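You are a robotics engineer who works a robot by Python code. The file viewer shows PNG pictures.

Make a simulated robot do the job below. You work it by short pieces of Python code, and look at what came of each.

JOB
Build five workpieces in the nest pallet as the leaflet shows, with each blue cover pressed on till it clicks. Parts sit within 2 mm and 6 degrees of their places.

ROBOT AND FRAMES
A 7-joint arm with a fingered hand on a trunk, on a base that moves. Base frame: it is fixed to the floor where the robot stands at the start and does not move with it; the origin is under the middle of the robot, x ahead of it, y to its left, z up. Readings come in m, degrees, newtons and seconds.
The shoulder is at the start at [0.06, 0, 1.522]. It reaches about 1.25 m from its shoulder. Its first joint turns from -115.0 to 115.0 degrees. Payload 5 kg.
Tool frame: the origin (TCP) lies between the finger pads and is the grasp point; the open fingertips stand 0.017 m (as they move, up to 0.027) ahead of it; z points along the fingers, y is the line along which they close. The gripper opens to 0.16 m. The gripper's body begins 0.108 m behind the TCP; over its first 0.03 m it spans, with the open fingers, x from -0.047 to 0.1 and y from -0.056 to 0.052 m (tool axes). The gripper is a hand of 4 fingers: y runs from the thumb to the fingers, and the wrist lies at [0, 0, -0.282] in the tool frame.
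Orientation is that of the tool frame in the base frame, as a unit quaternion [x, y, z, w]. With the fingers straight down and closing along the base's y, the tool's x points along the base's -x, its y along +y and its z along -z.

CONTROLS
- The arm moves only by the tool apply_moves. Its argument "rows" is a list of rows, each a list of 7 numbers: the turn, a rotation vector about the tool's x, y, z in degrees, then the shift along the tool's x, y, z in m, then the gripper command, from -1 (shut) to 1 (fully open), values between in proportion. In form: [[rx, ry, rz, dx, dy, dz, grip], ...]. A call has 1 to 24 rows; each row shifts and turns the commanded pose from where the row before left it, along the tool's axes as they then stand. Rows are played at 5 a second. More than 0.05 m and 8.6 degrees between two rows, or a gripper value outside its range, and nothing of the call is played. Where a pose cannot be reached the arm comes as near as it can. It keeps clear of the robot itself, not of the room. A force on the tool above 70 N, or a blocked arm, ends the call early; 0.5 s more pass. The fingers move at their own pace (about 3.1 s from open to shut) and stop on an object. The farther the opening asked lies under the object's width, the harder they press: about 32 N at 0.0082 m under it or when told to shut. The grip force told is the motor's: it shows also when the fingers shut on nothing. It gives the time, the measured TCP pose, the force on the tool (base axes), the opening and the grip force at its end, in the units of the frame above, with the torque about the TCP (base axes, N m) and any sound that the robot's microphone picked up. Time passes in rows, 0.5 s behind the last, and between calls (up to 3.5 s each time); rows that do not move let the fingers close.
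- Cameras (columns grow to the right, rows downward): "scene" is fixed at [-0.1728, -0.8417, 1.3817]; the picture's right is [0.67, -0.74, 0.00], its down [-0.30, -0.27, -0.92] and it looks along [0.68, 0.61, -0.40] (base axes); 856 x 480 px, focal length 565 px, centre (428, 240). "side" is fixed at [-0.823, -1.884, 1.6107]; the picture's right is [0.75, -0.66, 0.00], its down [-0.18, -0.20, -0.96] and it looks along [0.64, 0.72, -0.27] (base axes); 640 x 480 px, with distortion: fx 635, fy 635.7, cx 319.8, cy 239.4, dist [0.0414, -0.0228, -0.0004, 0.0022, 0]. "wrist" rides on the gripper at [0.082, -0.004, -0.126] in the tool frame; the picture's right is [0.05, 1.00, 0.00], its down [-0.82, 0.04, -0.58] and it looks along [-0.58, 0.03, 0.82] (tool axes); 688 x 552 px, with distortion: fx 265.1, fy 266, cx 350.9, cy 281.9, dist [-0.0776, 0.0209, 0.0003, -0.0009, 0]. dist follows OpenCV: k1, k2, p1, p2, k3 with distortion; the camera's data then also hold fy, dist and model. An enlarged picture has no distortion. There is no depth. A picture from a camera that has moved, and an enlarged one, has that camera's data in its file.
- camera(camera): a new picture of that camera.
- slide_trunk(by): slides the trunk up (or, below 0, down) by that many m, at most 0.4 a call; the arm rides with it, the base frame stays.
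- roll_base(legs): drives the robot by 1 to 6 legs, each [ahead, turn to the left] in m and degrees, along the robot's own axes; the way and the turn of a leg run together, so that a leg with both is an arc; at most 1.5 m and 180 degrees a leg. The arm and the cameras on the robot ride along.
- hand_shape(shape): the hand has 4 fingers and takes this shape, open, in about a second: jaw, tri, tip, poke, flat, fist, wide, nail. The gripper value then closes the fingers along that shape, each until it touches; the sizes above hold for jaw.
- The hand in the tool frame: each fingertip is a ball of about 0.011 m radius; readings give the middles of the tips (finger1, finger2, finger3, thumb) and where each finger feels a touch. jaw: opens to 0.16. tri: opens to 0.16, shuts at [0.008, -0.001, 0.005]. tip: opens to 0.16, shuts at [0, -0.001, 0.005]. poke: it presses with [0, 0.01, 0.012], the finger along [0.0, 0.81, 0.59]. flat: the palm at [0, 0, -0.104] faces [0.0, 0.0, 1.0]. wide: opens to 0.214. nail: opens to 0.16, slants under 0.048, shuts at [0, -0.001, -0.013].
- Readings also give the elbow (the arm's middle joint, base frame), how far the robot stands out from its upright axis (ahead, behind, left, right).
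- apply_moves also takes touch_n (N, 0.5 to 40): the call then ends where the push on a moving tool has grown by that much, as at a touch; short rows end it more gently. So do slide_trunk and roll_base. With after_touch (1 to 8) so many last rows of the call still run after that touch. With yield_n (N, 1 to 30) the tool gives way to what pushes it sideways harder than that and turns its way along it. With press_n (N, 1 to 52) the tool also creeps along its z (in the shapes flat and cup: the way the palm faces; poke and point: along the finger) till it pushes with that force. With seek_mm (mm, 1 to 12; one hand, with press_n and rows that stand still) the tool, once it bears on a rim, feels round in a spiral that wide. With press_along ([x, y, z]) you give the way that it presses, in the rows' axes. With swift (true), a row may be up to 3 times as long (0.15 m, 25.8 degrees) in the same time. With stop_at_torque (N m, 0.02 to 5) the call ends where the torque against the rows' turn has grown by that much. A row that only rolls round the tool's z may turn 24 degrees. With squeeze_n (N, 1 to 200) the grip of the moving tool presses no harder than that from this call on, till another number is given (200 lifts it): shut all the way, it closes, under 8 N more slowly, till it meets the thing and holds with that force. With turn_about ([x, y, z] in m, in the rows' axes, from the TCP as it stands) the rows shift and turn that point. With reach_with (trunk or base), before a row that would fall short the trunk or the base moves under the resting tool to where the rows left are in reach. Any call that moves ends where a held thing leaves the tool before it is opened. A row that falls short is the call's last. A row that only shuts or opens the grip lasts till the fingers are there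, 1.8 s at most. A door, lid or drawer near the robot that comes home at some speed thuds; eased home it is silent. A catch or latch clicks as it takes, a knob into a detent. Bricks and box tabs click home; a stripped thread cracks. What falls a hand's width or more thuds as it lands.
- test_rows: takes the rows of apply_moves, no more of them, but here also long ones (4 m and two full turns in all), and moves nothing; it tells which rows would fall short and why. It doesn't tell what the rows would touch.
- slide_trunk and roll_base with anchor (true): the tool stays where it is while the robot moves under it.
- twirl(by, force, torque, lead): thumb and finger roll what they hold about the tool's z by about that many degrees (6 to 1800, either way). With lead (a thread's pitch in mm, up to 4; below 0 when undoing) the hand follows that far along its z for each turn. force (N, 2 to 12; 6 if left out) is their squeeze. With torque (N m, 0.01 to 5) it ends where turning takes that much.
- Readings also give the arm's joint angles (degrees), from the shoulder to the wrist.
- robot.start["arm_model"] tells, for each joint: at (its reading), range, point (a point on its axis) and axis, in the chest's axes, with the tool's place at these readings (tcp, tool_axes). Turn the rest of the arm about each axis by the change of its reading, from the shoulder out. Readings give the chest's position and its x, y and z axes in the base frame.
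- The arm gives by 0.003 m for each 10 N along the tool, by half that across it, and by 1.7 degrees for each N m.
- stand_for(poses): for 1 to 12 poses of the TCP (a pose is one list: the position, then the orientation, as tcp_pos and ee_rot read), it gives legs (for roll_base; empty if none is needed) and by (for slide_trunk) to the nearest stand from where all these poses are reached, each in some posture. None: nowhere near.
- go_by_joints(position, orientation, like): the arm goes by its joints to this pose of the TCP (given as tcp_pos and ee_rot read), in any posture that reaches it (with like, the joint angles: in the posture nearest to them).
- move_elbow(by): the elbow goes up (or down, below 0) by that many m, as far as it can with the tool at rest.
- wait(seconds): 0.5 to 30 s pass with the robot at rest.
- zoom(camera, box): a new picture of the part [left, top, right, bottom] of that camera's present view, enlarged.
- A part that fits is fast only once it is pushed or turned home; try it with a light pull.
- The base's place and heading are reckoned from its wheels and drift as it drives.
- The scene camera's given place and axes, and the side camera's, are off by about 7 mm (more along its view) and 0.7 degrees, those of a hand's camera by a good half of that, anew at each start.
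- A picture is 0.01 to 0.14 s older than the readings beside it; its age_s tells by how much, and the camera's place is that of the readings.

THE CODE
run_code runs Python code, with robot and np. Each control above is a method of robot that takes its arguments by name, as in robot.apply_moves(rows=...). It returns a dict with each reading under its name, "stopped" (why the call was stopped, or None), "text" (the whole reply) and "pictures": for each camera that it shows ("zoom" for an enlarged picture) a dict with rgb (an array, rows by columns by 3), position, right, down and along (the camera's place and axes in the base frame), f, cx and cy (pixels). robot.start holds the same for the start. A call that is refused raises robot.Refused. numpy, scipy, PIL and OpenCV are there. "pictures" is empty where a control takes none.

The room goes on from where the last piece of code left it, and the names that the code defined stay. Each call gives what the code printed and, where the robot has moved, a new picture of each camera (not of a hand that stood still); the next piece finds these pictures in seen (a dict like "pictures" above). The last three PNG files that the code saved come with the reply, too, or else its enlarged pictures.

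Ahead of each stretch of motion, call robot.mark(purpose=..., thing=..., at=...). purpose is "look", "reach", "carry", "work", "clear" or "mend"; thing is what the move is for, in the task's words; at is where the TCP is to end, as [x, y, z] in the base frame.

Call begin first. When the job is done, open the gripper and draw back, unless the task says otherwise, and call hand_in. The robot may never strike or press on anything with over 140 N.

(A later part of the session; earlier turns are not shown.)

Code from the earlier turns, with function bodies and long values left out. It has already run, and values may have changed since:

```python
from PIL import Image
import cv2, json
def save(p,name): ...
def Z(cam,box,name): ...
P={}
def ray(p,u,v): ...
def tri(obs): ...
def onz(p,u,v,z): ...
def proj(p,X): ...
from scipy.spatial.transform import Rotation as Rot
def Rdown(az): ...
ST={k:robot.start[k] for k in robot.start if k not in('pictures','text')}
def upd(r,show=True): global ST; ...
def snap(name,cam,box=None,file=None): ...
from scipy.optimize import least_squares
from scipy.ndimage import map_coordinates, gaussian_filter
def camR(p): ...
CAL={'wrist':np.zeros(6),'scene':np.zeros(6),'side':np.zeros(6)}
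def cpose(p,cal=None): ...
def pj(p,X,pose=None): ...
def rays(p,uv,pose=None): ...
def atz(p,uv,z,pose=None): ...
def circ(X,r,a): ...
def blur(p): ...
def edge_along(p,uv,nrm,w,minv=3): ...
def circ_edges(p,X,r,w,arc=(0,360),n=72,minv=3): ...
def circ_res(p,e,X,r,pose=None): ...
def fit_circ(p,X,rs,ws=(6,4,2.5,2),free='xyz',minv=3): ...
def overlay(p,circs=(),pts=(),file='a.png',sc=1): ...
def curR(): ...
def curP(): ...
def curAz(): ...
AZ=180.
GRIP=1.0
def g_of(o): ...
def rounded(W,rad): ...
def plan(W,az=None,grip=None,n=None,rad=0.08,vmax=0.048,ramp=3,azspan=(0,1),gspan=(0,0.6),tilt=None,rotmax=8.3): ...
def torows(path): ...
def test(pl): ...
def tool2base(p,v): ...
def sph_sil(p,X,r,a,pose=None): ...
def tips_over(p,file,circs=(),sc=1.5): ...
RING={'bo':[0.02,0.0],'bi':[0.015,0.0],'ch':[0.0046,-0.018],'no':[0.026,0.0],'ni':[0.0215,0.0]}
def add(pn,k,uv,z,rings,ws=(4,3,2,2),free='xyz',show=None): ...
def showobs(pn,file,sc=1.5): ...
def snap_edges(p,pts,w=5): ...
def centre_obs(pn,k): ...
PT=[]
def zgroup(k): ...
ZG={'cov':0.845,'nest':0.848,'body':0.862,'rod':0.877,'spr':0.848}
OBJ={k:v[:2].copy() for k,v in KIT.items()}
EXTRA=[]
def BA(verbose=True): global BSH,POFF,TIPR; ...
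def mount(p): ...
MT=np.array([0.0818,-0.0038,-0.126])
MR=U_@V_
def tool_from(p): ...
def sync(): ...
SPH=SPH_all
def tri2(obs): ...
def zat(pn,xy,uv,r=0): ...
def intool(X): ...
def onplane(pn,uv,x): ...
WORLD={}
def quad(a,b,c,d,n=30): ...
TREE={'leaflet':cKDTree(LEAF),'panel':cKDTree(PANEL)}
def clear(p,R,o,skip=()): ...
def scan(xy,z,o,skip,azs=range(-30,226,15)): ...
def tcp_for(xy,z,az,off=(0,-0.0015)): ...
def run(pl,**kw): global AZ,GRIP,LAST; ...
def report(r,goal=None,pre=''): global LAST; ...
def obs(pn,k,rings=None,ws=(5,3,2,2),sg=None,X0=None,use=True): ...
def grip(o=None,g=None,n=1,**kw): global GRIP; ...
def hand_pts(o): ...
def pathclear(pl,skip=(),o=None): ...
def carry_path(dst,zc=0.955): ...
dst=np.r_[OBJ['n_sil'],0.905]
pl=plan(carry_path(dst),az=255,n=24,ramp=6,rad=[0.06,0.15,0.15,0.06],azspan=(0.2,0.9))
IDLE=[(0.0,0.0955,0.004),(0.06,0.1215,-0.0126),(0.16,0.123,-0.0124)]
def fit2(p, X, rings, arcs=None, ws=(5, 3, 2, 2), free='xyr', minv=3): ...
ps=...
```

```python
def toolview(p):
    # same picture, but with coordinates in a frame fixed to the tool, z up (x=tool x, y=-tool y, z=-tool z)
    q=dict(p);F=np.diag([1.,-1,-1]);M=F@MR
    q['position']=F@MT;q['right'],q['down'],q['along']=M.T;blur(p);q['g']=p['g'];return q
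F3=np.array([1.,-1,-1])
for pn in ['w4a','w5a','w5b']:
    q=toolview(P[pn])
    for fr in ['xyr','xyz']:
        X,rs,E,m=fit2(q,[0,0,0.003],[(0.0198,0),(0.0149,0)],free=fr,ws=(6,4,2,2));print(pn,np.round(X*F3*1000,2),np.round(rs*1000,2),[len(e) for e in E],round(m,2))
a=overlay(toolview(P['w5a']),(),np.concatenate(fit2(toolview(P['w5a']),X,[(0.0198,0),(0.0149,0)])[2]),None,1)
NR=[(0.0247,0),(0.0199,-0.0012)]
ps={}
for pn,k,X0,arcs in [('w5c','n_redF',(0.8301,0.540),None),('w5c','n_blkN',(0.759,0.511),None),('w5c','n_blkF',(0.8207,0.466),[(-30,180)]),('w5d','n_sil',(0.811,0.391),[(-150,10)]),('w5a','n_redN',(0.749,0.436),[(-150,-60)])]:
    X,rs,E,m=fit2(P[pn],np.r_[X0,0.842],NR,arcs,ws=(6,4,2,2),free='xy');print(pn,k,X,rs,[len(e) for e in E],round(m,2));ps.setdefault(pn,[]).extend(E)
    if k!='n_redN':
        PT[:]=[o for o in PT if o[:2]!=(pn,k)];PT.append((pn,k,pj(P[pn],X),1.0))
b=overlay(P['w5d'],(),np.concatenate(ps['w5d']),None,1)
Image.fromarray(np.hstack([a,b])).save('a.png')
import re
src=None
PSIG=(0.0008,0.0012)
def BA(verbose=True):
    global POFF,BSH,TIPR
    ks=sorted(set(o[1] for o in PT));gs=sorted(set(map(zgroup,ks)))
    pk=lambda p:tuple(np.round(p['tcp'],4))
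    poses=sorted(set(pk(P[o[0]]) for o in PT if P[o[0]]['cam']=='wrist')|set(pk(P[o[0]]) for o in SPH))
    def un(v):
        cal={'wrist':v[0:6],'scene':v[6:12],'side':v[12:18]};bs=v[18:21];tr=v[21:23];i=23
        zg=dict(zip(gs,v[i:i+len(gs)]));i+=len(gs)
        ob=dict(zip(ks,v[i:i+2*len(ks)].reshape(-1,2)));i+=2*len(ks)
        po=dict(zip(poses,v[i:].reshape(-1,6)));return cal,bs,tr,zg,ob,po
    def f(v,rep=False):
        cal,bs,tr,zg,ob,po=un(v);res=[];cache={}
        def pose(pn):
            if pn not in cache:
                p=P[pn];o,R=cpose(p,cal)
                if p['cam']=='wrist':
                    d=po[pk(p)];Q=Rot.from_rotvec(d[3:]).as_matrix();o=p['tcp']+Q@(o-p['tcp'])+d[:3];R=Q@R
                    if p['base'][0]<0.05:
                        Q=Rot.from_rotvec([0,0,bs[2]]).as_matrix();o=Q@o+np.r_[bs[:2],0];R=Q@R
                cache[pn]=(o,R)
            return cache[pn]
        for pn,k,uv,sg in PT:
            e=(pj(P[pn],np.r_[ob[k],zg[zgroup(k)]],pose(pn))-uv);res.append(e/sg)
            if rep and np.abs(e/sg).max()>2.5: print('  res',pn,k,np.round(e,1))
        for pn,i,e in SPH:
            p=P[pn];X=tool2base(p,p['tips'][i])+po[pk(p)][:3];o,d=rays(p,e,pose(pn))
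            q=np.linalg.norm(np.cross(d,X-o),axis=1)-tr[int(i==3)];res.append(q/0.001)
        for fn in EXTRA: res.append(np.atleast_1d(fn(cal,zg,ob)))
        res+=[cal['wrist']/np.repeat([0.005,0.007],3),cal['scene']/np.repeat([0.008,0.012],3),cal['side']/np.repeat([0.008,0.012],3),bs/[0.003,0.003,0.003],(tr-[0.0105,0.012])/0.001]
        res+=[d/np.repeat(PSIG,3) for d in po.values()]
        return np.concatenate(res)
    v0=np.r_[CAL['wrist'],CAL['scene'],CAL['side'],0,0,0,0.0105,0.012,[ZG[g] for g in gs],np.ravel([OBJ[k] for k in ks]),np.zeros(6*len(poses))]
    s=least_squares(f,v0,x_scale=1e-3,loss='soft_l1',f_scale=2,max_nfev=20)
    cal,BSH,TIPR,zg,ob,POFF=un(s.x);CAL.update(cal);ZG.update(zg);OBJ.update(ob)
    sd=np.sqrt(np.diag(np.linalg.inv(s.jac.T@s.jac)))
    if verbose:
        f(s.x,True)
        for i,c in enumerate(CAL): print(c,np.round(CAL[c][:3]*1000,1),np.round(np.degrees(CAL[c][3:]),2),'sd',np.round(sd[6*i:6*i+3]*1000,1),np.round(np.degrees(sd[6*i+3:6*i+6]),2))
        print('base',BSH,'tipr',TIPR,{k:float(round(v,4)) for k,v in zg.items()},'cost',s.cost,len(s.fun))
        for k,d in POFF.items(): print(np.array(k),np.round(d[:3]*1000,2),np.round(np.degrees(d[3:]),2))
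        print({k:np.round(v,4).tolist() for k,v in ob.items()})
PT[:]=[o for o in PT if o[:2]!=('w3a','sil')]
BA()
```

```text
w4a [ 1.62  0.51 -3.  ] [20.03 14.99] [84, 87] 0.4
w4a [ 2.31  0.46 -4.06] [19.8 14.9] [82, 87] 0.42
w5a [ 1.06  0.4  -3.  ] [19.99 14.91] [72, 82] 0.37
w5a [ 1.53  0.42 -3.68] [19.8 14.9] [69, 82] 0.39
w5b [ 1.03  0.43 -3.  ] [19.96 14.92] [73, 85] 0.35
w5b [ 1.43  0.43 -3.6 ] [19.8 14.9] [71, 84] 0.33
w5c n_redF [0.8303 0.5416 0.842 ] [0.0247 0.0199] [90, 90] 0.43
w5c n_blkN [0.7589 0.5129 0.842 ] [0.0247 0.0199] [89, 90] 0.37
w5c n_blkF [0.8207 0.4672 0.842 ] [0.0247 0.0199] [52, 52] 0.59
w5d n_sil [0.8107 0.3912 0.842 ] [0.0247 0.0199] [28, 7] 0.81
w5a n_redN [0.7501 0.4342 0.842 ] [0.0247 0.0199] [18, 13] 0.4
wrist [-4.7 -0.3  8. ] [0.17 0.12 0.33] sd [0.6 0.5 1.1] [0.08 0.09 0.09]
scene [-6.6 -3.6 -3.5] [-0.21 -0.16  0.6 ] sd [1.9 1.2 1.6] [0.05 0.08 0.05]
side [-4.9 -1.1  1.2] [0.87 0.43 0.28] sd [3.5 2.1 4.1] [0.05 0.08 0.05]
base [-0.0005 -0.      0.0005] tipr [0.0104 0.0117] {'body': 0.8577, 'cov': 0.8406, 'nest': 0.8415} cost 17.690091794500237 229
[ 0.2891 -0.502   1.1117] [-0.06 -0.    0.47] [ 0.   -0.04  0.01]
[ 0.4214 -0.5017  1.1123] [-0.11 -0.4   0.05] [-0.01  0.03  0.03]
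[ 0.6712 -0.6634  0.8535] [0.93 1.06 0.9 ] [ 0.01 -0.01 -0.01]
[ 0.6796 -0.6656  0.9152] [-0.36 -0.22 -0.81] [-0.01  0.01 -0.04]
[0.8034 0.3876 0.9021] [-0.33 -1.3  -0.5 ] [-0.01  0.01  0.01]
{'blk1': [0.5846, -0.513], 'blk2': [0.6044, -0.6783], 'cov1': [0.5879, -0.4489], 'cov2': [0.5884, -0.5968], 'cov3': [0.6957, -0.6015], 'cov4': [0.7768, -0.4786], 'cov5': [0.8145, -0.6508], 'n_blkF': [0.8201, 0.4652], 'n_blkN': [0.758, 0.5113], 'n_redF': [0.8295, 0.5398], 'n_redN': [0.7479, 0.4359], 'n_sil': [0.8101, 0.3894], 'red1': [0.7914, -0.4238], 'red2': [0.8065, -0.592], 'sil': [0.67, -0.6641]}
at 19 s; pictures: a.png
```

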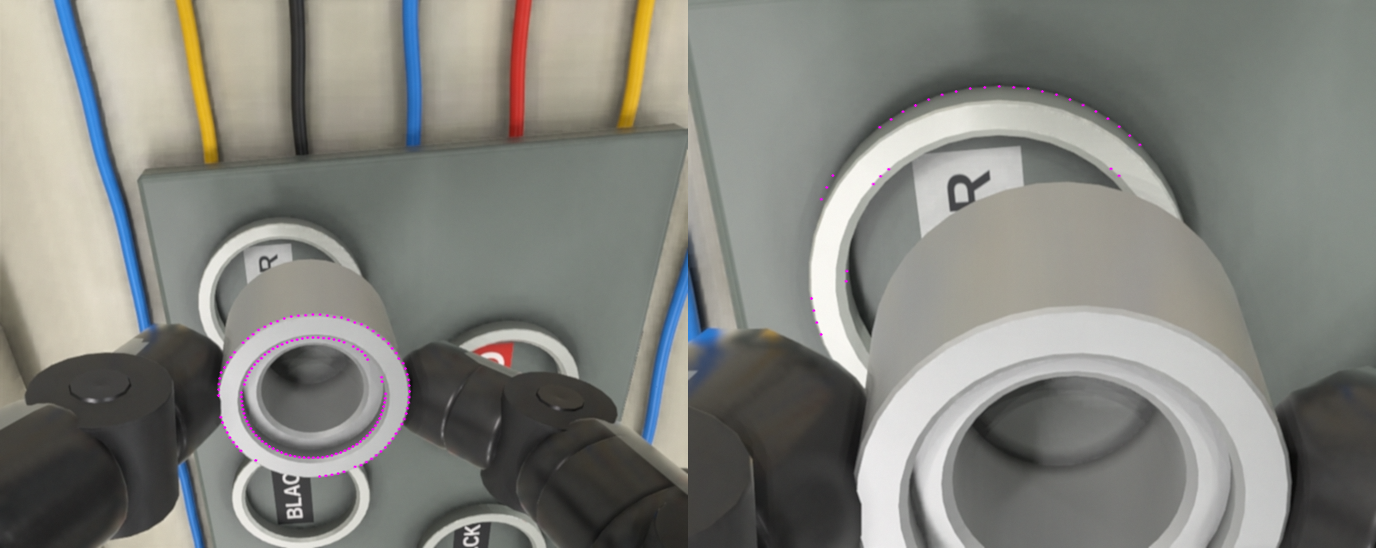

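```python
def edge_pol(p,uv,nrm,w,pol=0,minv=2.5,ch=None):
    g=blur(p);t=np.arange(-w-1,w+1.01,0.25);pts=uv[:,None,:]+t[None,:,None]*nrm[:,None,:];H,W=g.shape[:2]
    ok=(pts[...,0].min(1)>1)&(pts[...,0].max(1)<W-2)&(pts[...,1].min(1)>1)&(pts[...,1].max(1)<H-2)
    pr=np.stack([map_coordinates(g[...,c],[pts[...,1]-0.5,pts[...,0]-0.5],order=1,mode='nearest') for c in range(3)],-1)
    D=(pr[:,8:]-pr[:,:-8])/2
    if pol==0: d=np.linalg.norm(D,axis=-1)
    else:
        ch=np.array([1.,1,1] if ch is None else ch);d=np.clip(-pol*(D@ch)/np.linalg.norm(ch),0,None)
    tt=t[4:-4];i=np.argmax(d*(1-0.4*(tt/w)**2),1);v=d[np.arange(len(i)),i];ok&=(v>minv)&(i>0)&(i<len(tt)-1)
    ts=np.zeros(len(i))
    for k in np.where(ok)[0]:
        lo=max(0,i[k]-5);hi=min(len(tt),i[k]+6);ww=np.clip(d[k,lo:hi]-0.6*v[k],0,None);ts[k]=(ww*tt[lo:hi]).sum()/ww.sum()
    return uv+ts[:,None]*nrm,ok
def C(r,dz,arc=(-180,180),pol=0,ch=None,sr=0.0002): return dict(t='c',r=r,dz=dz,arc=arc,pol=pol,ch=ch,sr=sr)
def Sd(r,dz0,dz1,pol=0,ch=None,sr=0.0002,sides=(-1,1)): return dict(t='s',r=r,dz=(dz0,dz1),pol=pol,ch=ch,sr=sr,sides=sides)
def feat_pts(f,X,tl,o,dr=0):
    A=Rot.from_rotvec([tl[0],tl[1],0]).as_matrix();oc=(o-X)@A;a0=np.arctan2(oc[1],oc[0]);r=f['r']+dr
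    if f['t']=='c':
        arcs=f['arc'] if hasattr(f['arc'][0],'__len__') else [f['arc']]
        a=a0+np.radians(np.concatenate([np.linspace(u,v,max(4,int((v-u)/(4 if f['r']>0.006 else 8))),endpoint=False) for u,v in arcs]))
        e=np.c_[np.cos(a),np.sin(a),0*a];Q=r*e+[0,0,f['dz']];T=np.c_[-e[:,1],e[:,0],0*a]
    else:
        b=np.arccos(r/np.hypot(oc[0],oc[1]));z=np.linspace(*f['dz'],14)
        a=np.repeat([a0+s*b for s in f['sides']],len(z));z=np.tile(z,len(f['sides']));e=np.c_[np.cos(a),np.sin(a),0*a];Q=r*e+np.c_[0*z,0*z,z];T=np.tile([0,0,1.],(len(a),1))
    return X+Q@A.T,T@A.T,e@A.T
def fitm(ps,X,feats,tl=(0,0),sx=(1,1,1e-6),st=1e-6,ws=(8,5,3,2,2),Xp=None,mask=None,minv=2.5):
    ps=ps if isinstance(ps,list) else [ps]
    v=np.r_[X,tl,np.zeros(len(feats))];v0=v.copy()
    if Xp is not None: v0[:3]=Xp
    sig=np.r_[sx,st,st,[f['sr'] for f in feats]];poses=[cpose(p) for p in ps]
    for w in ws:
        D=[]
        for ip,(p,po) in enumerate(zip(ps,poses)):
            for j,f in enumerate(feats):
                Q,T,e=feat_pts(f,v[:3],v[3:5],po[0],v[5+j]);uv=pj(p,Q,po);tg=pj(p,Q+1e-4*T,po)-uv;n=np.c_[tg[:,1],-tg[:,0]];n/=np.linalg.norm(n,axis=1)[:,None]
                n*=np.sign(((pj(p,Q+1e-4*e,po)-uv)*n).sum(1))[:,None]
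                E,ok=edge_pol(p,uv,n,w,f['pol'],minv,f['ch'])
                if mask is not None: ok&=mask(p,Q,uv)
                D.append((ip,j,E,n,ok))
        def res(u):
            return [((pj(ps[ip],feat_pts(feats[j],u[:3],u[3:5],poses[ip][0],u[5+j])[0],poses[ip])-E)*n).sum(1)[ok] for ip,j,E,n,ok in D]
        for it in range(4):
            r=np.concatenate(res(v));J=np.array([(np.concatenate(res(v+1e-6*np.eye(len(v))[i]))-r)/1e-6 for i in range(len(v))]).T
            wt=1/(1+(r/max(0.6,w/3))**2)/1.5**2
            H=J.T@(J*wt[:,None])+np.diag(1/sig**2);v=v-np.linalg.solve(H,J.T@(wt*r)+(v-v0)/sig**2)
    R_=res(v);sd=np.sqrt(np.diag(np.linalg.inv(H)))
    return dict(X=v[:3],tl=v[3:5],dr=v[5:],sd=sd[:5],n=[(int((np.abs(r)<1).sum()),len(d[4])) for r,d in zip(R_,D)],D=D,R=R_,ps=ps,feats=feats)
def pr(name,o): print(name,'X',np.round(o['X']*1000,2),'tilt',np.round(np.degrees(o['tl']),1),'dr',np.round(o['dr']*1000,2),'sd',np.round(o['sd'][:3]*1000,2),np.round(np.degrees(o['sd'][3:]),1),o['n'])
def draw(os_,ip=0,im=None):
    os_=os_ if isinstance(os_,list) else [os_];p=os_[0]['ps'][ip];im=p['rgb'].copy() if im is None else im
    for o in os_:
        for (i,j,E,n,ok),r in zip(o['D'],o['R']):
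            if i!=ip: continue
            for u,rr in zip(E[ok],r): cv2.circle(im,(int((u[0]-0.5)*8),int((u[1]-0.5)*8)),10,(0,255,0) if abs(rr)<1 else (255,0,255),-1,cv2.LINE_AA,3)
    return im
def out(*ims,file='a.png'):
    h=max(i.shape[0] for i in ims);Image.fromarray(np.hstack([np.pad(i,((0,h-i.shape[0]),(0,0),(0,0))) for i in ims])).save(file)
NEST=lambda arc=(-180,180):[C(0.0246,0,arc,1,sr=0.0003),C(0.0201,-0.0012,arc,-1,sr=0.0003)]
o1=fitm(P['w5d'],[0.8108,0.3915,0.8415],NEST((-50,100)),ws=(12,8,5,3,2));pr('sil',o1)
o2=[fitm(P['w5c'],np.r_[OBJ[k]+[0.0003,0.0013],0.8415],NEST(a)) for k,a in [('n_redF',(-180,180)),('n_blkN',(-180,180)),('n_blkF',(70,290))]]
for o in o2: pr('n',o)
snap('w5e','wrist',[302,200,420,310])
BODY=[C(0.0198,0),C(0.0150,0),C(0.0199,-0.0278,(-65,65))]
h=fitm(toolview(P['w5e']),[0.0013,-0.0004,0.0035],BODY,sx=(1,1,0.002),st=0.1);pr('held',h)
h0=fitm(toolview(P['w4a']),[0.0013,-0.0004,0.0035],BODY,sx=(1,1,0.002),st=0.1);pr('held at pick',h0)
out(draw(o1),draw(h));out(draw(o2),draw(h0),file='b.png')
```

```text
sil X [810.77 392.38 841.5 ] tilt [0. 0.] dr [ 0.06 -0.13] sd [0.04 0.1  0.  ] [0. 0.] [(37, 37), (35, 37)]
n X [830.06 541.77 841.5 ] tilt [ 0. -0.] dr [ 0.09 -0.03] sd [0.05 0.06 0.  ] [0. 0.] [(90, 90), (83, 90)]
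n X [758.45 513.11 841.5 ] tilt [ 0. -0.] dr [ 0.1  -0.06] sd [0.04 0.05 0.  ] [0. 0.] [(89, 90), (90, 90)]
n X [820.44 467.2  841.5 ] tilt [ 0. -0.] dr [-0.01 -0.04] sd [0.05 0.09 0.  ] [0. 0.] [(55, 55), (55, 55)]
held X [ 1.8  -0.55  3.96] tilt [ 1.3 -1.3] dr [ 0.15 -0.28 -0.05] sd [0.38 0.05 0.58] [0.2 0.2] [(40, 90), (58, 90), (31, 32)]
held at pick X [ 2.75 -0.62  3.99] tilt [0.8 0.2] dr [ 0.05 -0.14  0.02] sd [0.4  0.06 0.63] [0.3 0.4] [(84, 90), (87, 90), (32, 32)]
at 19 s; pictures: a.png, b.png
```

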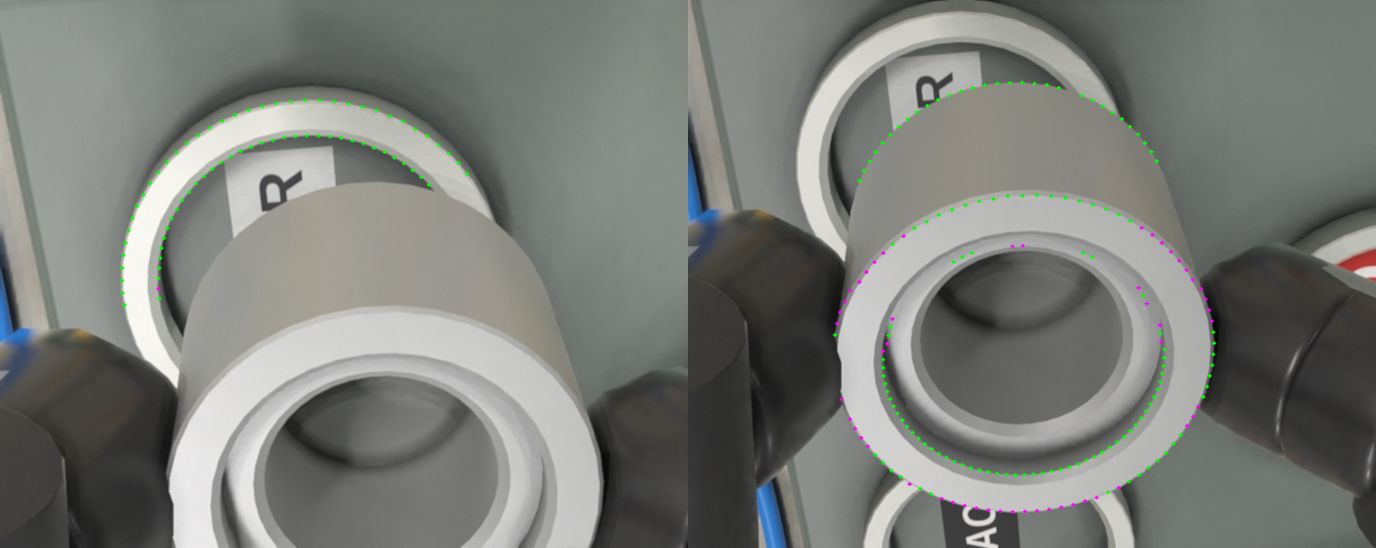

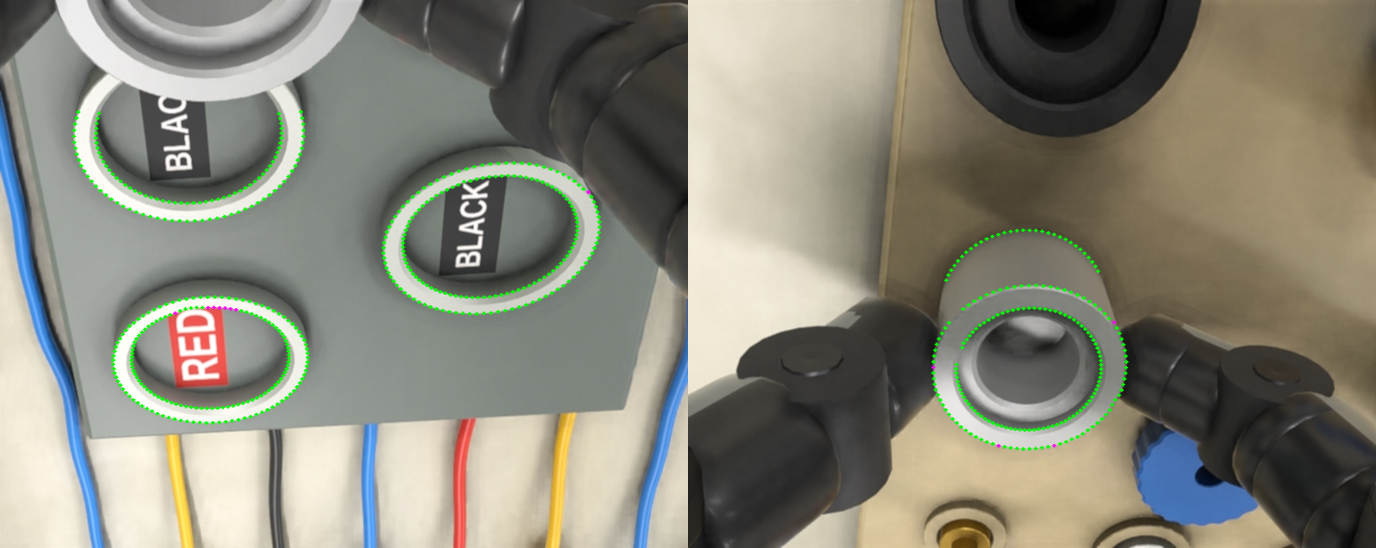

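```python
def axis_pt(o,dz): return o['X']+Rot.from_rotvec([o['tl'][0],o['tl'][1],0]).apply([0,0,dz])
hb=axis_pt(h,-0.028)*F3;print(hb)
nest=np.array([0.8107,0.3921,0.8422])
t=nest+[0,0,0.004]-Rdown(255).apply(hb);print(t)
pl=plan([np.r_[t[:2],0.885],t],vmax=0.015,rad=0.02)
robot.mark(purpose='carry',thing='silver body',at=(t-[0,0,0.01]).tolist())
r=run(pl);print(ST['raw'])
snap('w6a','wrist',[292,190,432,320]);snap('w6b','wrist',[290,270,500,430]);snap('s6','scene',[280,150,400,230],'c.png')
o2={k:fitm(P['w6b'],np.r_[xy,0.8422],NEST(a)) for k,xy,a in [('n_redF',(0.8300,0.5412),(-180,180)),('n_blkN',(0.7586,0.5126),(-180,180)),('n_blkF',(0.8203,0.4667),(-180,180))]}
for k,o in o2.items(): pr(k,o)
o1=fitm(P['w6a'],nest,[C(0.0246,0,(-70,70),1)]);pr('sil',o1)
h=fitm(toolview(P['w6a']),[0.0013,-0.0004,0.0035],BODY,sx=(1,1,0.002),st=0.1);pr('held',h)
out(draw([o1,h]),draw(list(o2.values())))
```

```text
[ 0.0024 -0.0001  0.024 ]
[0.8112 0.3945 0.8702]
4 rows stop: None t 20.4 tcp [0.8121 0.3966 0.8714] err mm [0.9 2.2 1.2] rot [ 0.12 -0.1  -0.3 ] F [0.4, -0.1, -0.9] T [0.0, 0.02, -0.02] open 0.0349 11.9 q [-9.1, 58.6, 35.4, 90.5, -44.1, 45.5, -101.7]
    ['touch: [-, [-0.0005, 0.0201, 0.0065], -, [-0.0001, -0.0197, 0.0043]]', "joints allow a turn about the tool's z of: [350.0, -80.0]"]
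([0.8102, 0.3956, 0.8701], [-0.61, 0.792, -0.002, 0.0])
n_redF X [830.65 543.79 842.2 ] tilt [ 0. -0.] dr [ 0.12 -0.06] sd [0.06 0.08 0.  ] [0. 0.] [(90, 90), (77, 90)]
n_blkN X [759.1  514.98 842.2 ] tilt [0. 0.] dr [ 0.09 -0.09] sd [0.05 0.07 0.  ] [0. 0.] [(85, 90), (85, 90)]
n_blkF X [821.09 469.05 842.2 ] tilt [ 0. -0.] dr [ 0.04 -0.04] sd [0.05 0.05 0.  ] [0. 0.] [(90, 90), (88, 90)]
sil X [811.33 392.39 842.2 ] tilt [ 0. -0.] dr [-0.22] sd [0.11 0.2  0.  ] [0. 0.] [(23, 35)]
held X [ 2.51 -0.48  4.31] tilt [1.1 0.5] dr [ 0.03 -0.19  0.06] sd [0.38 0.05 0.59] [0.2 0.3] [(61, 90), (81, 90), (32, 32)]
at 20 s; pictures: scene, wrist, side, c.png, a.png
```

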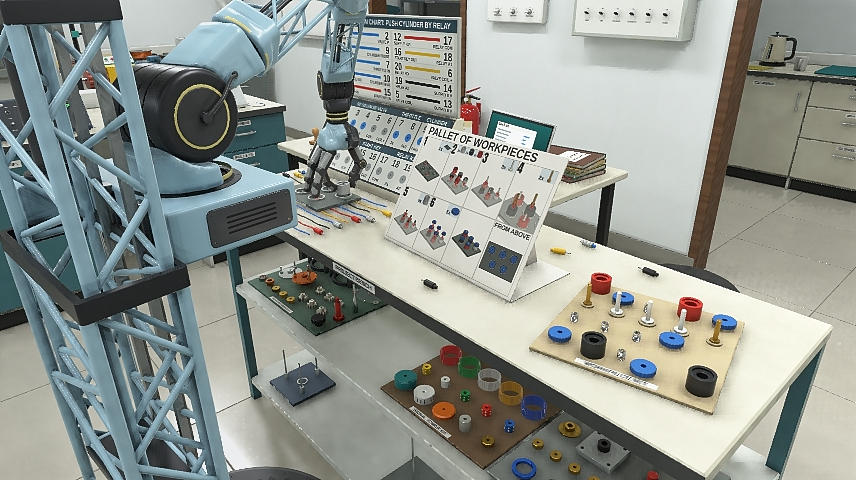

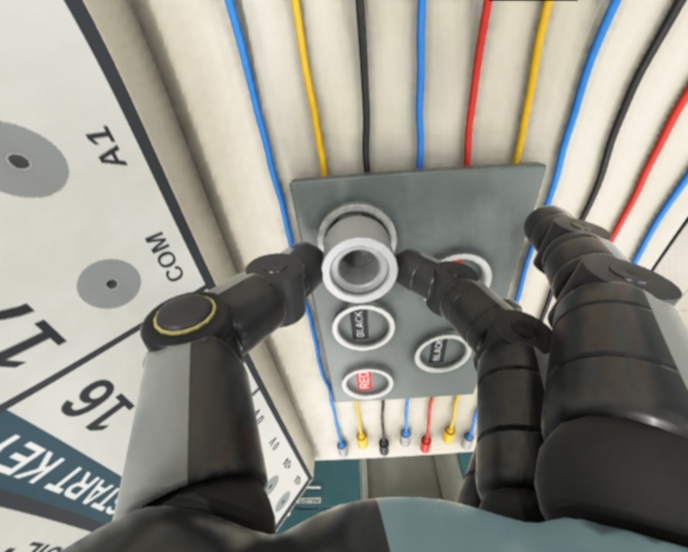

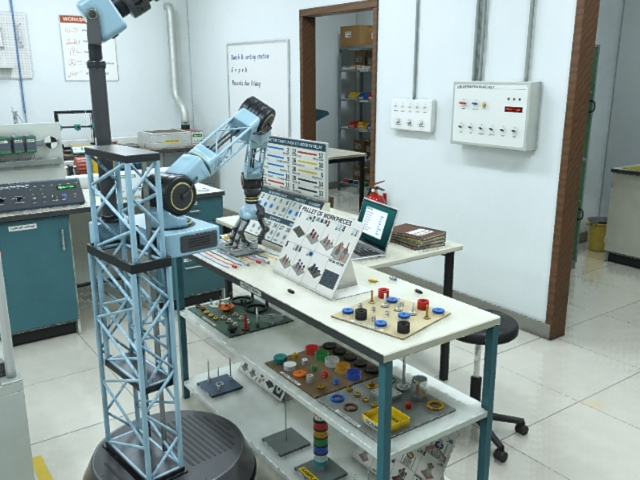

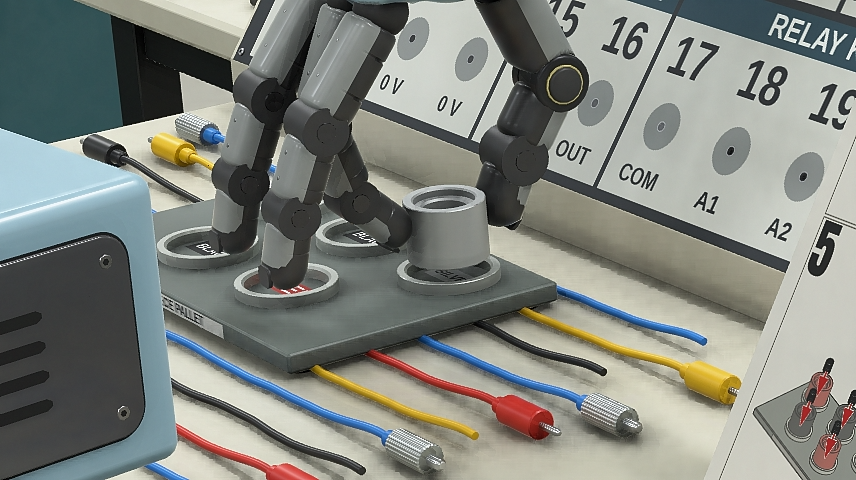

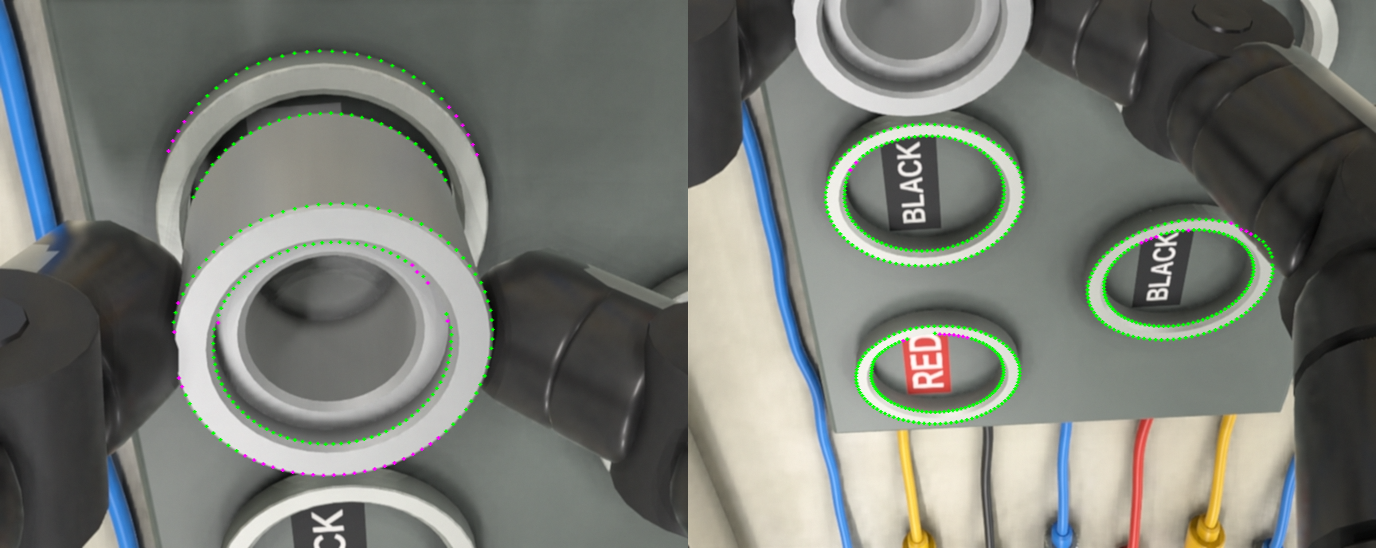

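```python
# from here on: rows are chained from the commanded pose; readings and pictures only refine the position estimate
EP=curP().copy();ER=Rdown(255)
def curP(): return EP.copy()
def curR(): return ER
def curAz(): return AZ
def readP(): return (np.array(ST['tcp_pos'])+np.array(ST['raw'][0]))/2
def run(pl,**kw):
    global AZ,GRIP,EP,ER
    path,az=pl;rows=torows(path);p0=curP()
    big=max(np.linalg.norm(r[3:6]) for r in rows)>0.05 or max(np.linalg.norm(r[:3]) for r in rows)>8.6
    if big: kw['swift']=True
    r=robot.apply_moves(rows=rows,**kw);AZ=az;GRIP=rows[-1][6];upd(r,False);sync()
    d=np.linalg.norm(path[-1][0]-p0);e=readP()-path[-1][0];ER=path[-1][1]
    if r['stopped'] or 'press_n' in kw: EP=np.r_[path[-1][0][:2] if np.linalg.norm(e[:2])<0.003 else readP()[:2],readP()[2]]
    else:
        q=(0.0002+0.004*d)**2;EP=path[-1][0]+e*q/(q+0.0007**2)
    report(r,'%d rows%s e %s'%(len(rows),' swift' if big else '',np.round(e*1000,1)));return r
def report(r,pre=''):
    global LAST
    LAST=r
    ro=np.degrees((ER.inv()*Rot.from_quat(ST['ee_rot'])).as_rotvec())
    print(pre,'stop:',r['stopped'],'t',r['time'],'est',EP,'read',readP(),'rot',np.round(ro,2),'F',r['wrist_force'],'T',r['wrist_torque'],'open',r['opening'],r['grip_force'],'q',r['joint angles'])
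    extra=[l for l in r['text'].split('\n') if l.split(':')[0] not in ('time','tcp_pos','ee_rot','wrist_force','wrist_torque','opening','grip_force','shape','fingertips','joint angles','elbow','trunk travel left (down, up)','robot x, y, heading','stands out','chest position','chest axes',"joints allow a turn about the tool's z of")]
    if extra: print('   ',extra)
def grip(o=None,g=None,n=1,**kw):
    global GRIP
    GRIP=g_of(o) if g is None else g
    r=robot.apply_moves(rows=[[0,0,0,0,0,0,GRIP]]*n,**kw);upd(r,False);sync();report(r,'grip');print('    tips',r['fingertips']);return r
def in_tool(p,X): # base point as seen in picture p -> tool frame
    t,R=tool_from(p);return R.inv().apply(np.asarray(X)-t)
hb=axis_pt(h,-0.028)*F3
nest_here=np.array([0.8107+0.0007,0.3921+0.0020,0.8424])
d=in_tool(P['w6a'],nest_here)-hb;print('delta in tool',d*1000)
EP=EP-[0.0007,0.0022,0]
t=EP+ER.apply([d[0],d[1],0]);
pl=plan([t-[0,0,0.003],t-[0,0,0.016]],vmax=0.004,rad=0.001,ramp=1)
r=run(pl,touch_n=4)
snap('w7a','wrist',[292,190,432,320],'a.png');snap('s7','scene',[280,150,400,230],'c.png');
```

```text
delta in tool [0.4243 0.1421 5.3566]
6 rows e [0.2 1.3 5.8] stop: stopped in row 5: the force on the tool changed by as much as was asked; the commanded pose now lies on the row's line, as far along as the tool got t 21.9 est [0.8112 0.3941 0.8613] read [0.8113 0.3954 0.8613] rot [ 0.27 -0.14 -0.27] F [0.1, -0.1, -1.0] T [-0.02, 0.01, -0.03] open 0.035 12.1 q [-9.3, 59.2, 35.0, 90.4, -44.4, 44.8, -101.5]
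    ['touch: [-, [0.0002, 0.0199, 0.0054], -, [0.0003, -0.0205, 0.004]]', "stopped in row 5: the force on the tool changed by as much as was asked; the commanded pose now lies on the row's line, as far along as the tool got"]
at 22 s; pictures: scene, wrist, side, a.png, c.png
```

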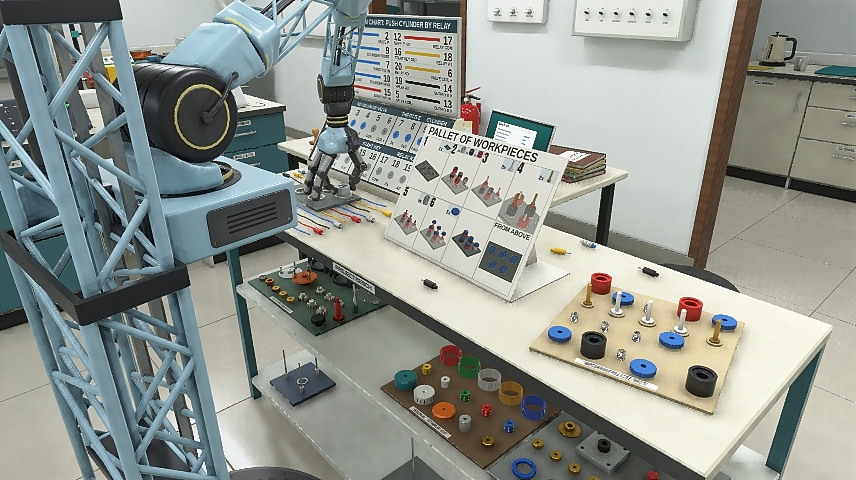

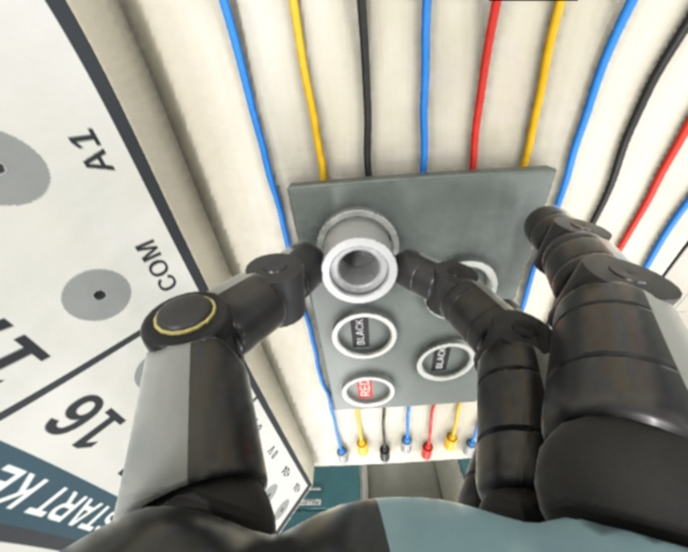

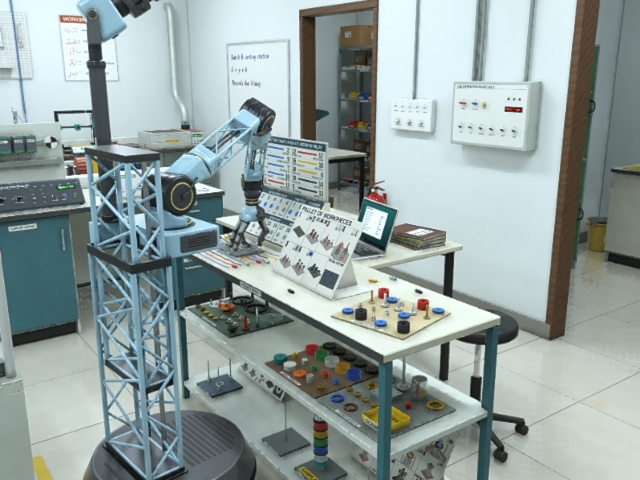

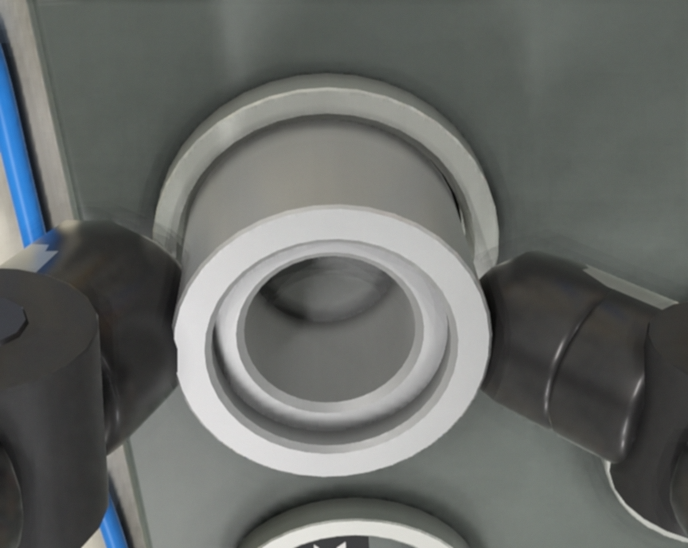

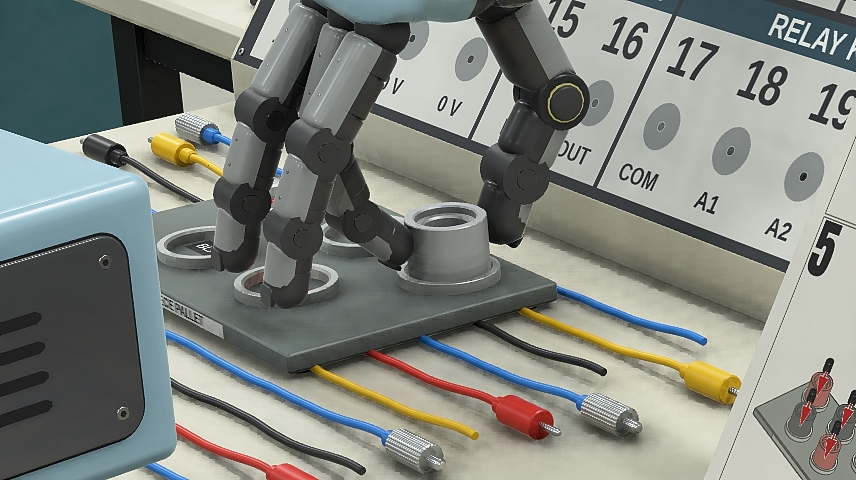

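```python
def addpt(pn,k,X,sg=0.7):
    PT[:]=[o for o in PT if o[:2]!=(pn,k)];PT.append((pn,k,pj(P[pn],X),sg))
addpt('w5d','n_sil',[0.81077,0.39238,0.8415],1.5)
for k,X in [('n_redF',[0.83006,0.54177,0.8415]),('n_blkN',[0.75845,0.51311,0.8415]),('n_blkF',[0.82044,0.4672,0.8415])]: addpt('w5c',k,X)
for k,o in o2.items(): addpt('w6b',k,o['X'])
# refit the nests in the scene picture with the same model
for k in ['n_sil','n_blkF','n_redF','n_blkN','n_redN']:
    o=fitm(P['sc_pal'],np.r_[OBJ[k],ZG['nest']],[C(0.0246,0,[(-180,-100),(-100,100),(100,180)],1,sr=0.0003),C(0.0201,-0.0012,(110,250),-1,sr=0.0003),C(0.0212,0,(-70,70),-1,sr=0.0005)],ws=(3,2,2));pr(k,o);addpt('sc_pal',k,o['X'],0.5)
PT[:]=[o for o in PT if not(o[0]=='sd_pal')]
BA()
N={k[2:]:OBJ[k].copy() for k in OBJ if k[:2]=='n_'}
print([round(1000*np.linalg.norm(N[a]-N[b]),2) for a,b in [('sil','blkF'),('blkF','redF'),('redN','blkN'),('sil','redN'),('blkF','redN'),('blkF','blkN'),('redF','blkN')]])
for k in N: WORLD['ring_'+k]=(N[k],0.025,0.842)
WORLD['B_sil']=(N['sil'],0.02,0.8645)
def scan(xy,z,os_,skip,azs=range(0,226,10)):
    print(skip[0],' '.join('%d:%d'%(a,min(clear(np.r_[xy,z+dz],Rdown(a),o,skip)[0] for dz in(0,0.015,0.03,0.06) for o in os_)) for a in azs))
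for k in ['red1','red2','blk1','blk2']: scan(OBJ[k],0.856,(0.054,0.034),[k])
```

```text
n_sil X [810.96 390.45 841.5 ] tilt [ 0. -0.] dr [ 0.2   0.18 -0.11] sd [0.19 0.21 0.  ] [0. 0.] [(90, 90), (35, 35), (29, 35)]
n_blkF X [820.73 465.69 841.5 ] tilt [ 0. -0.] dr [ 0.19  0.14 -0.14] sd [0.2  0.22 0.  ] [0. 0.] [(90, 90), (35, 35), (34, 35)]
n_redF X [830.44 540.87 841.5 ] tilt [ 0. -0.] dr [ 0.15  0.16 -0.16] sd [0.21 0.25 0.  ] [0. 0.] [(81, 90), (35, 35), (34, 35)]
n_blkN X [758.41 511.98 841.5 ] tilt [ 0. -0.] dr [ 0.21  0.13 -0.13] sd [0.19 0.22 0.  ] [0. 0.] [(90, 90), (35, 35), (34, 35)]
n_redN X [748.64 436.76 841.5 ] tilt [ 0. -0.] dr [ 0.21  0.16 -0.12] sd [0.18 0.21 0.  ] [0. 0.] [(90, 90), (35, 35), (33, 35)]
wrist [-4.9 -0.1  8.8] [0.16 0.15 0.23] sd [0.6 0.5 1.1] [0.08 0.09 0.09]
scene [-5.  -3.1 -4.5] [-0.22 -0.26  0.55] sd [1.9 1.2 1.5] [0.05 0.08 0.05]
side [-1.2 -1.5 -1. ] [0.84 0.33 0.22] sd [3.9 2.6 4.3] [0.06 0.1  0.06]
base [-0.0011 -0.0003  0.0006] tipr [0.0106 0.0116] {'body': 0.8569, 'cov': 0.8397, 'nest': 0.8395} cost 15.549300996519683 231
[ 0.2891 -0.502   1.1117] [-0.08 -0.02  0.49] [ 0.01 -0.04  0.01]
[ 0.4214 -0.5017  1.1123] [-0.58 -0.41  0.09] [-0.    0.04  0.04]
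[ 0.6712 -0.6634  0.8535] [1.   1.04 0.74] [ 0.01 -0.01 -0.01]
[ 0.6796 -0.6656  0.9152] [-0.3  -0.19 -0.96] [-0.    0.01 -0.04]
[0.8034 0.3876 0.9021] [0.34 0.6  0.28] [ 0.01 -0.   -0.  ]
[0.8121 0.3966 0.8714] [-0.19 -0.98 -0.85] [-0.01  0.   -0.  ]
{'blk1': [0.585, -0.513], 'blk2': [0.6051, -0.6784], 'cov1': [0.5881, -0.4488], 'cov2': [0.589, -0.5969], 'cov3': [0.6964, -0.6013], 'cov4': [0.7773, -0.4782], 'cov5': [0.8154, -0.6505], 'n_blkF': [0.8212, 0.4699], 'n_blkN': [0.7586, 0.5162], 'n_redF': [0.8308, 0.5453], 'n_redN': [0.749, 0.4407], 'n_sil': [0.8116, 0.3944], 'red1': [0.7918, -0.4233], 'red2': [0.8072, -0.5917], 'sil': [0.6707, -0.664]}
[np.float64(76.2), np.float64(75.97), np.float64(76.07), np.float64(77.9), np.float64(77.97), np.float64(77.86), np.float64(77.88)]
red1 0:-1 10:0 20:4 30:10 40:16 50:20 60:6 70:-8 80:-20 90:-22 100:-20 110:-14 120:-5 130:5 140:-6 150:-10 160:-9 170:-11 180:-9 190:-11 200:-11 210:-9 220:-10
red2 0:-1 10:-1 20:-1 30:0 40:5 50:10 60:14 70:11 80:3 90:-3 100:-4 110:0 120:7 130:14 140:13 150:8 160:3 170:-2 180:-5 190:-5 200:-5 210:0 220:0
blk1 0:-5 10:-4 20:-6 30:-5 40:-1 50:4 60:10 70:10 80:9 90:8 100:18 110:8 120:5 130:10 140:11 150:5 160:2 170:0 180:0 190:-4 200:-8 210:-5 220:-2
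blk2 0:15 10:13 20:14 30:17 40:22 50:27 60:33 70:26 80:9 90:9 100:11 110:8 120:8 130:11 140:8 150:8 160:6 170:5 180:12 190:7 200:4 210:12 220:16
at 22 s; pictures: none, as the robot has not moved
```

```python
for k in ['blk1','blk2','red1','red2','cov1','cov2','cov3','cov4','cov5']: WORLD[k]=(OBJ[k].copy(),)+WORLD[k][1:]
for k in N: WORLD['ring_'+k]=(N[k],0.025,0.840)
WORLD['B_sil']=(N['sil'],0.02,0.863)
def back_path(dst,zc=0.95):
    a=curP()
    return [np.r_[a[:2],zc],[0.64,0.13,zc+0.01],[0.60,-0.31,zc+0.01],np.r_[dst[:2],max(zc,dst[2]+0.04)],dst]
def go_back(k,z,az,o_rel,o_next,off=(0,0.0003),thing='',zc=0.95,check=True,skip=()):
    global GRIP
    dst=tcp_for(OBJ[k],z,az,off)
    robot.mark(purpose='clear',thing=HELD,at=curP().tolist())
    grip(o=o_rel)
    pl=plan(back_path(dst,zc),az=az,grip=g_of(o_next),n=24,ramp=6,rad=[0.06,0.15,0.15,0.06],azspan=(0.15,0.85),gspan=(0.2,0.6))
    c=pathclear(pl,skip);print('clearance',c)
    assert c[1] is None or c[1][0]>12
    robot.mark(purpose='reach',thing=thing,at=dst.tolist())
    return run(pl)
HELD='silver body'
r=go_back('blk2',0.89,180,0.054,0.056,thing='black body',skip=['B_sil'])
snap('w8a','wrist',[250,130,480,320],'a.png');snap('s8','scene',[280,150,400,230],'c.png');
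```

```text
grip stop: None t 23.6 est [0.8112 0.3941 0.8613] read [0.813  0.3953 0.8622] rot [ 0.21 -0.11 -0.21] F [0.3, 0.1, -0.9] T [-0.01, 0.0, 0.0] open 0.0543 0.1 q [-9.3, 59.2, 35.0, 90.3, -44.4, 44.9, -101.6]
    ['mean force: [-0.42, 0.11, -0.22]']
    tips [[0.0294, 0.1204, -0.0117], [0.0003, 0.038, 0.0052], [-0.03, 0.1219, -0.0123], [-0.0006, -0.0395, 0.0043]]
clearance ((np.float64(9.9), 'ring_sil'), (np.float64(46.0), 'leaflet'))
24 rows swift e [ 1.1  1.6 -1.4] stop: None t 28.9 est [ 0.6062 -0.6772  0.8886] read [ 0.6062 -0.6771  0.8886] rot [-0.18 -0.08 -0.02] F [0.3, -0.5, 0.8] T [0.01, -0.02, 0.0] open 0.0561 0.1 q [67.4, 56.8, 14.3, 79.3, -16.6, 45.9, -137.7]
at 29 s; pictures: scene, wrist, side, a.png, c.png
```

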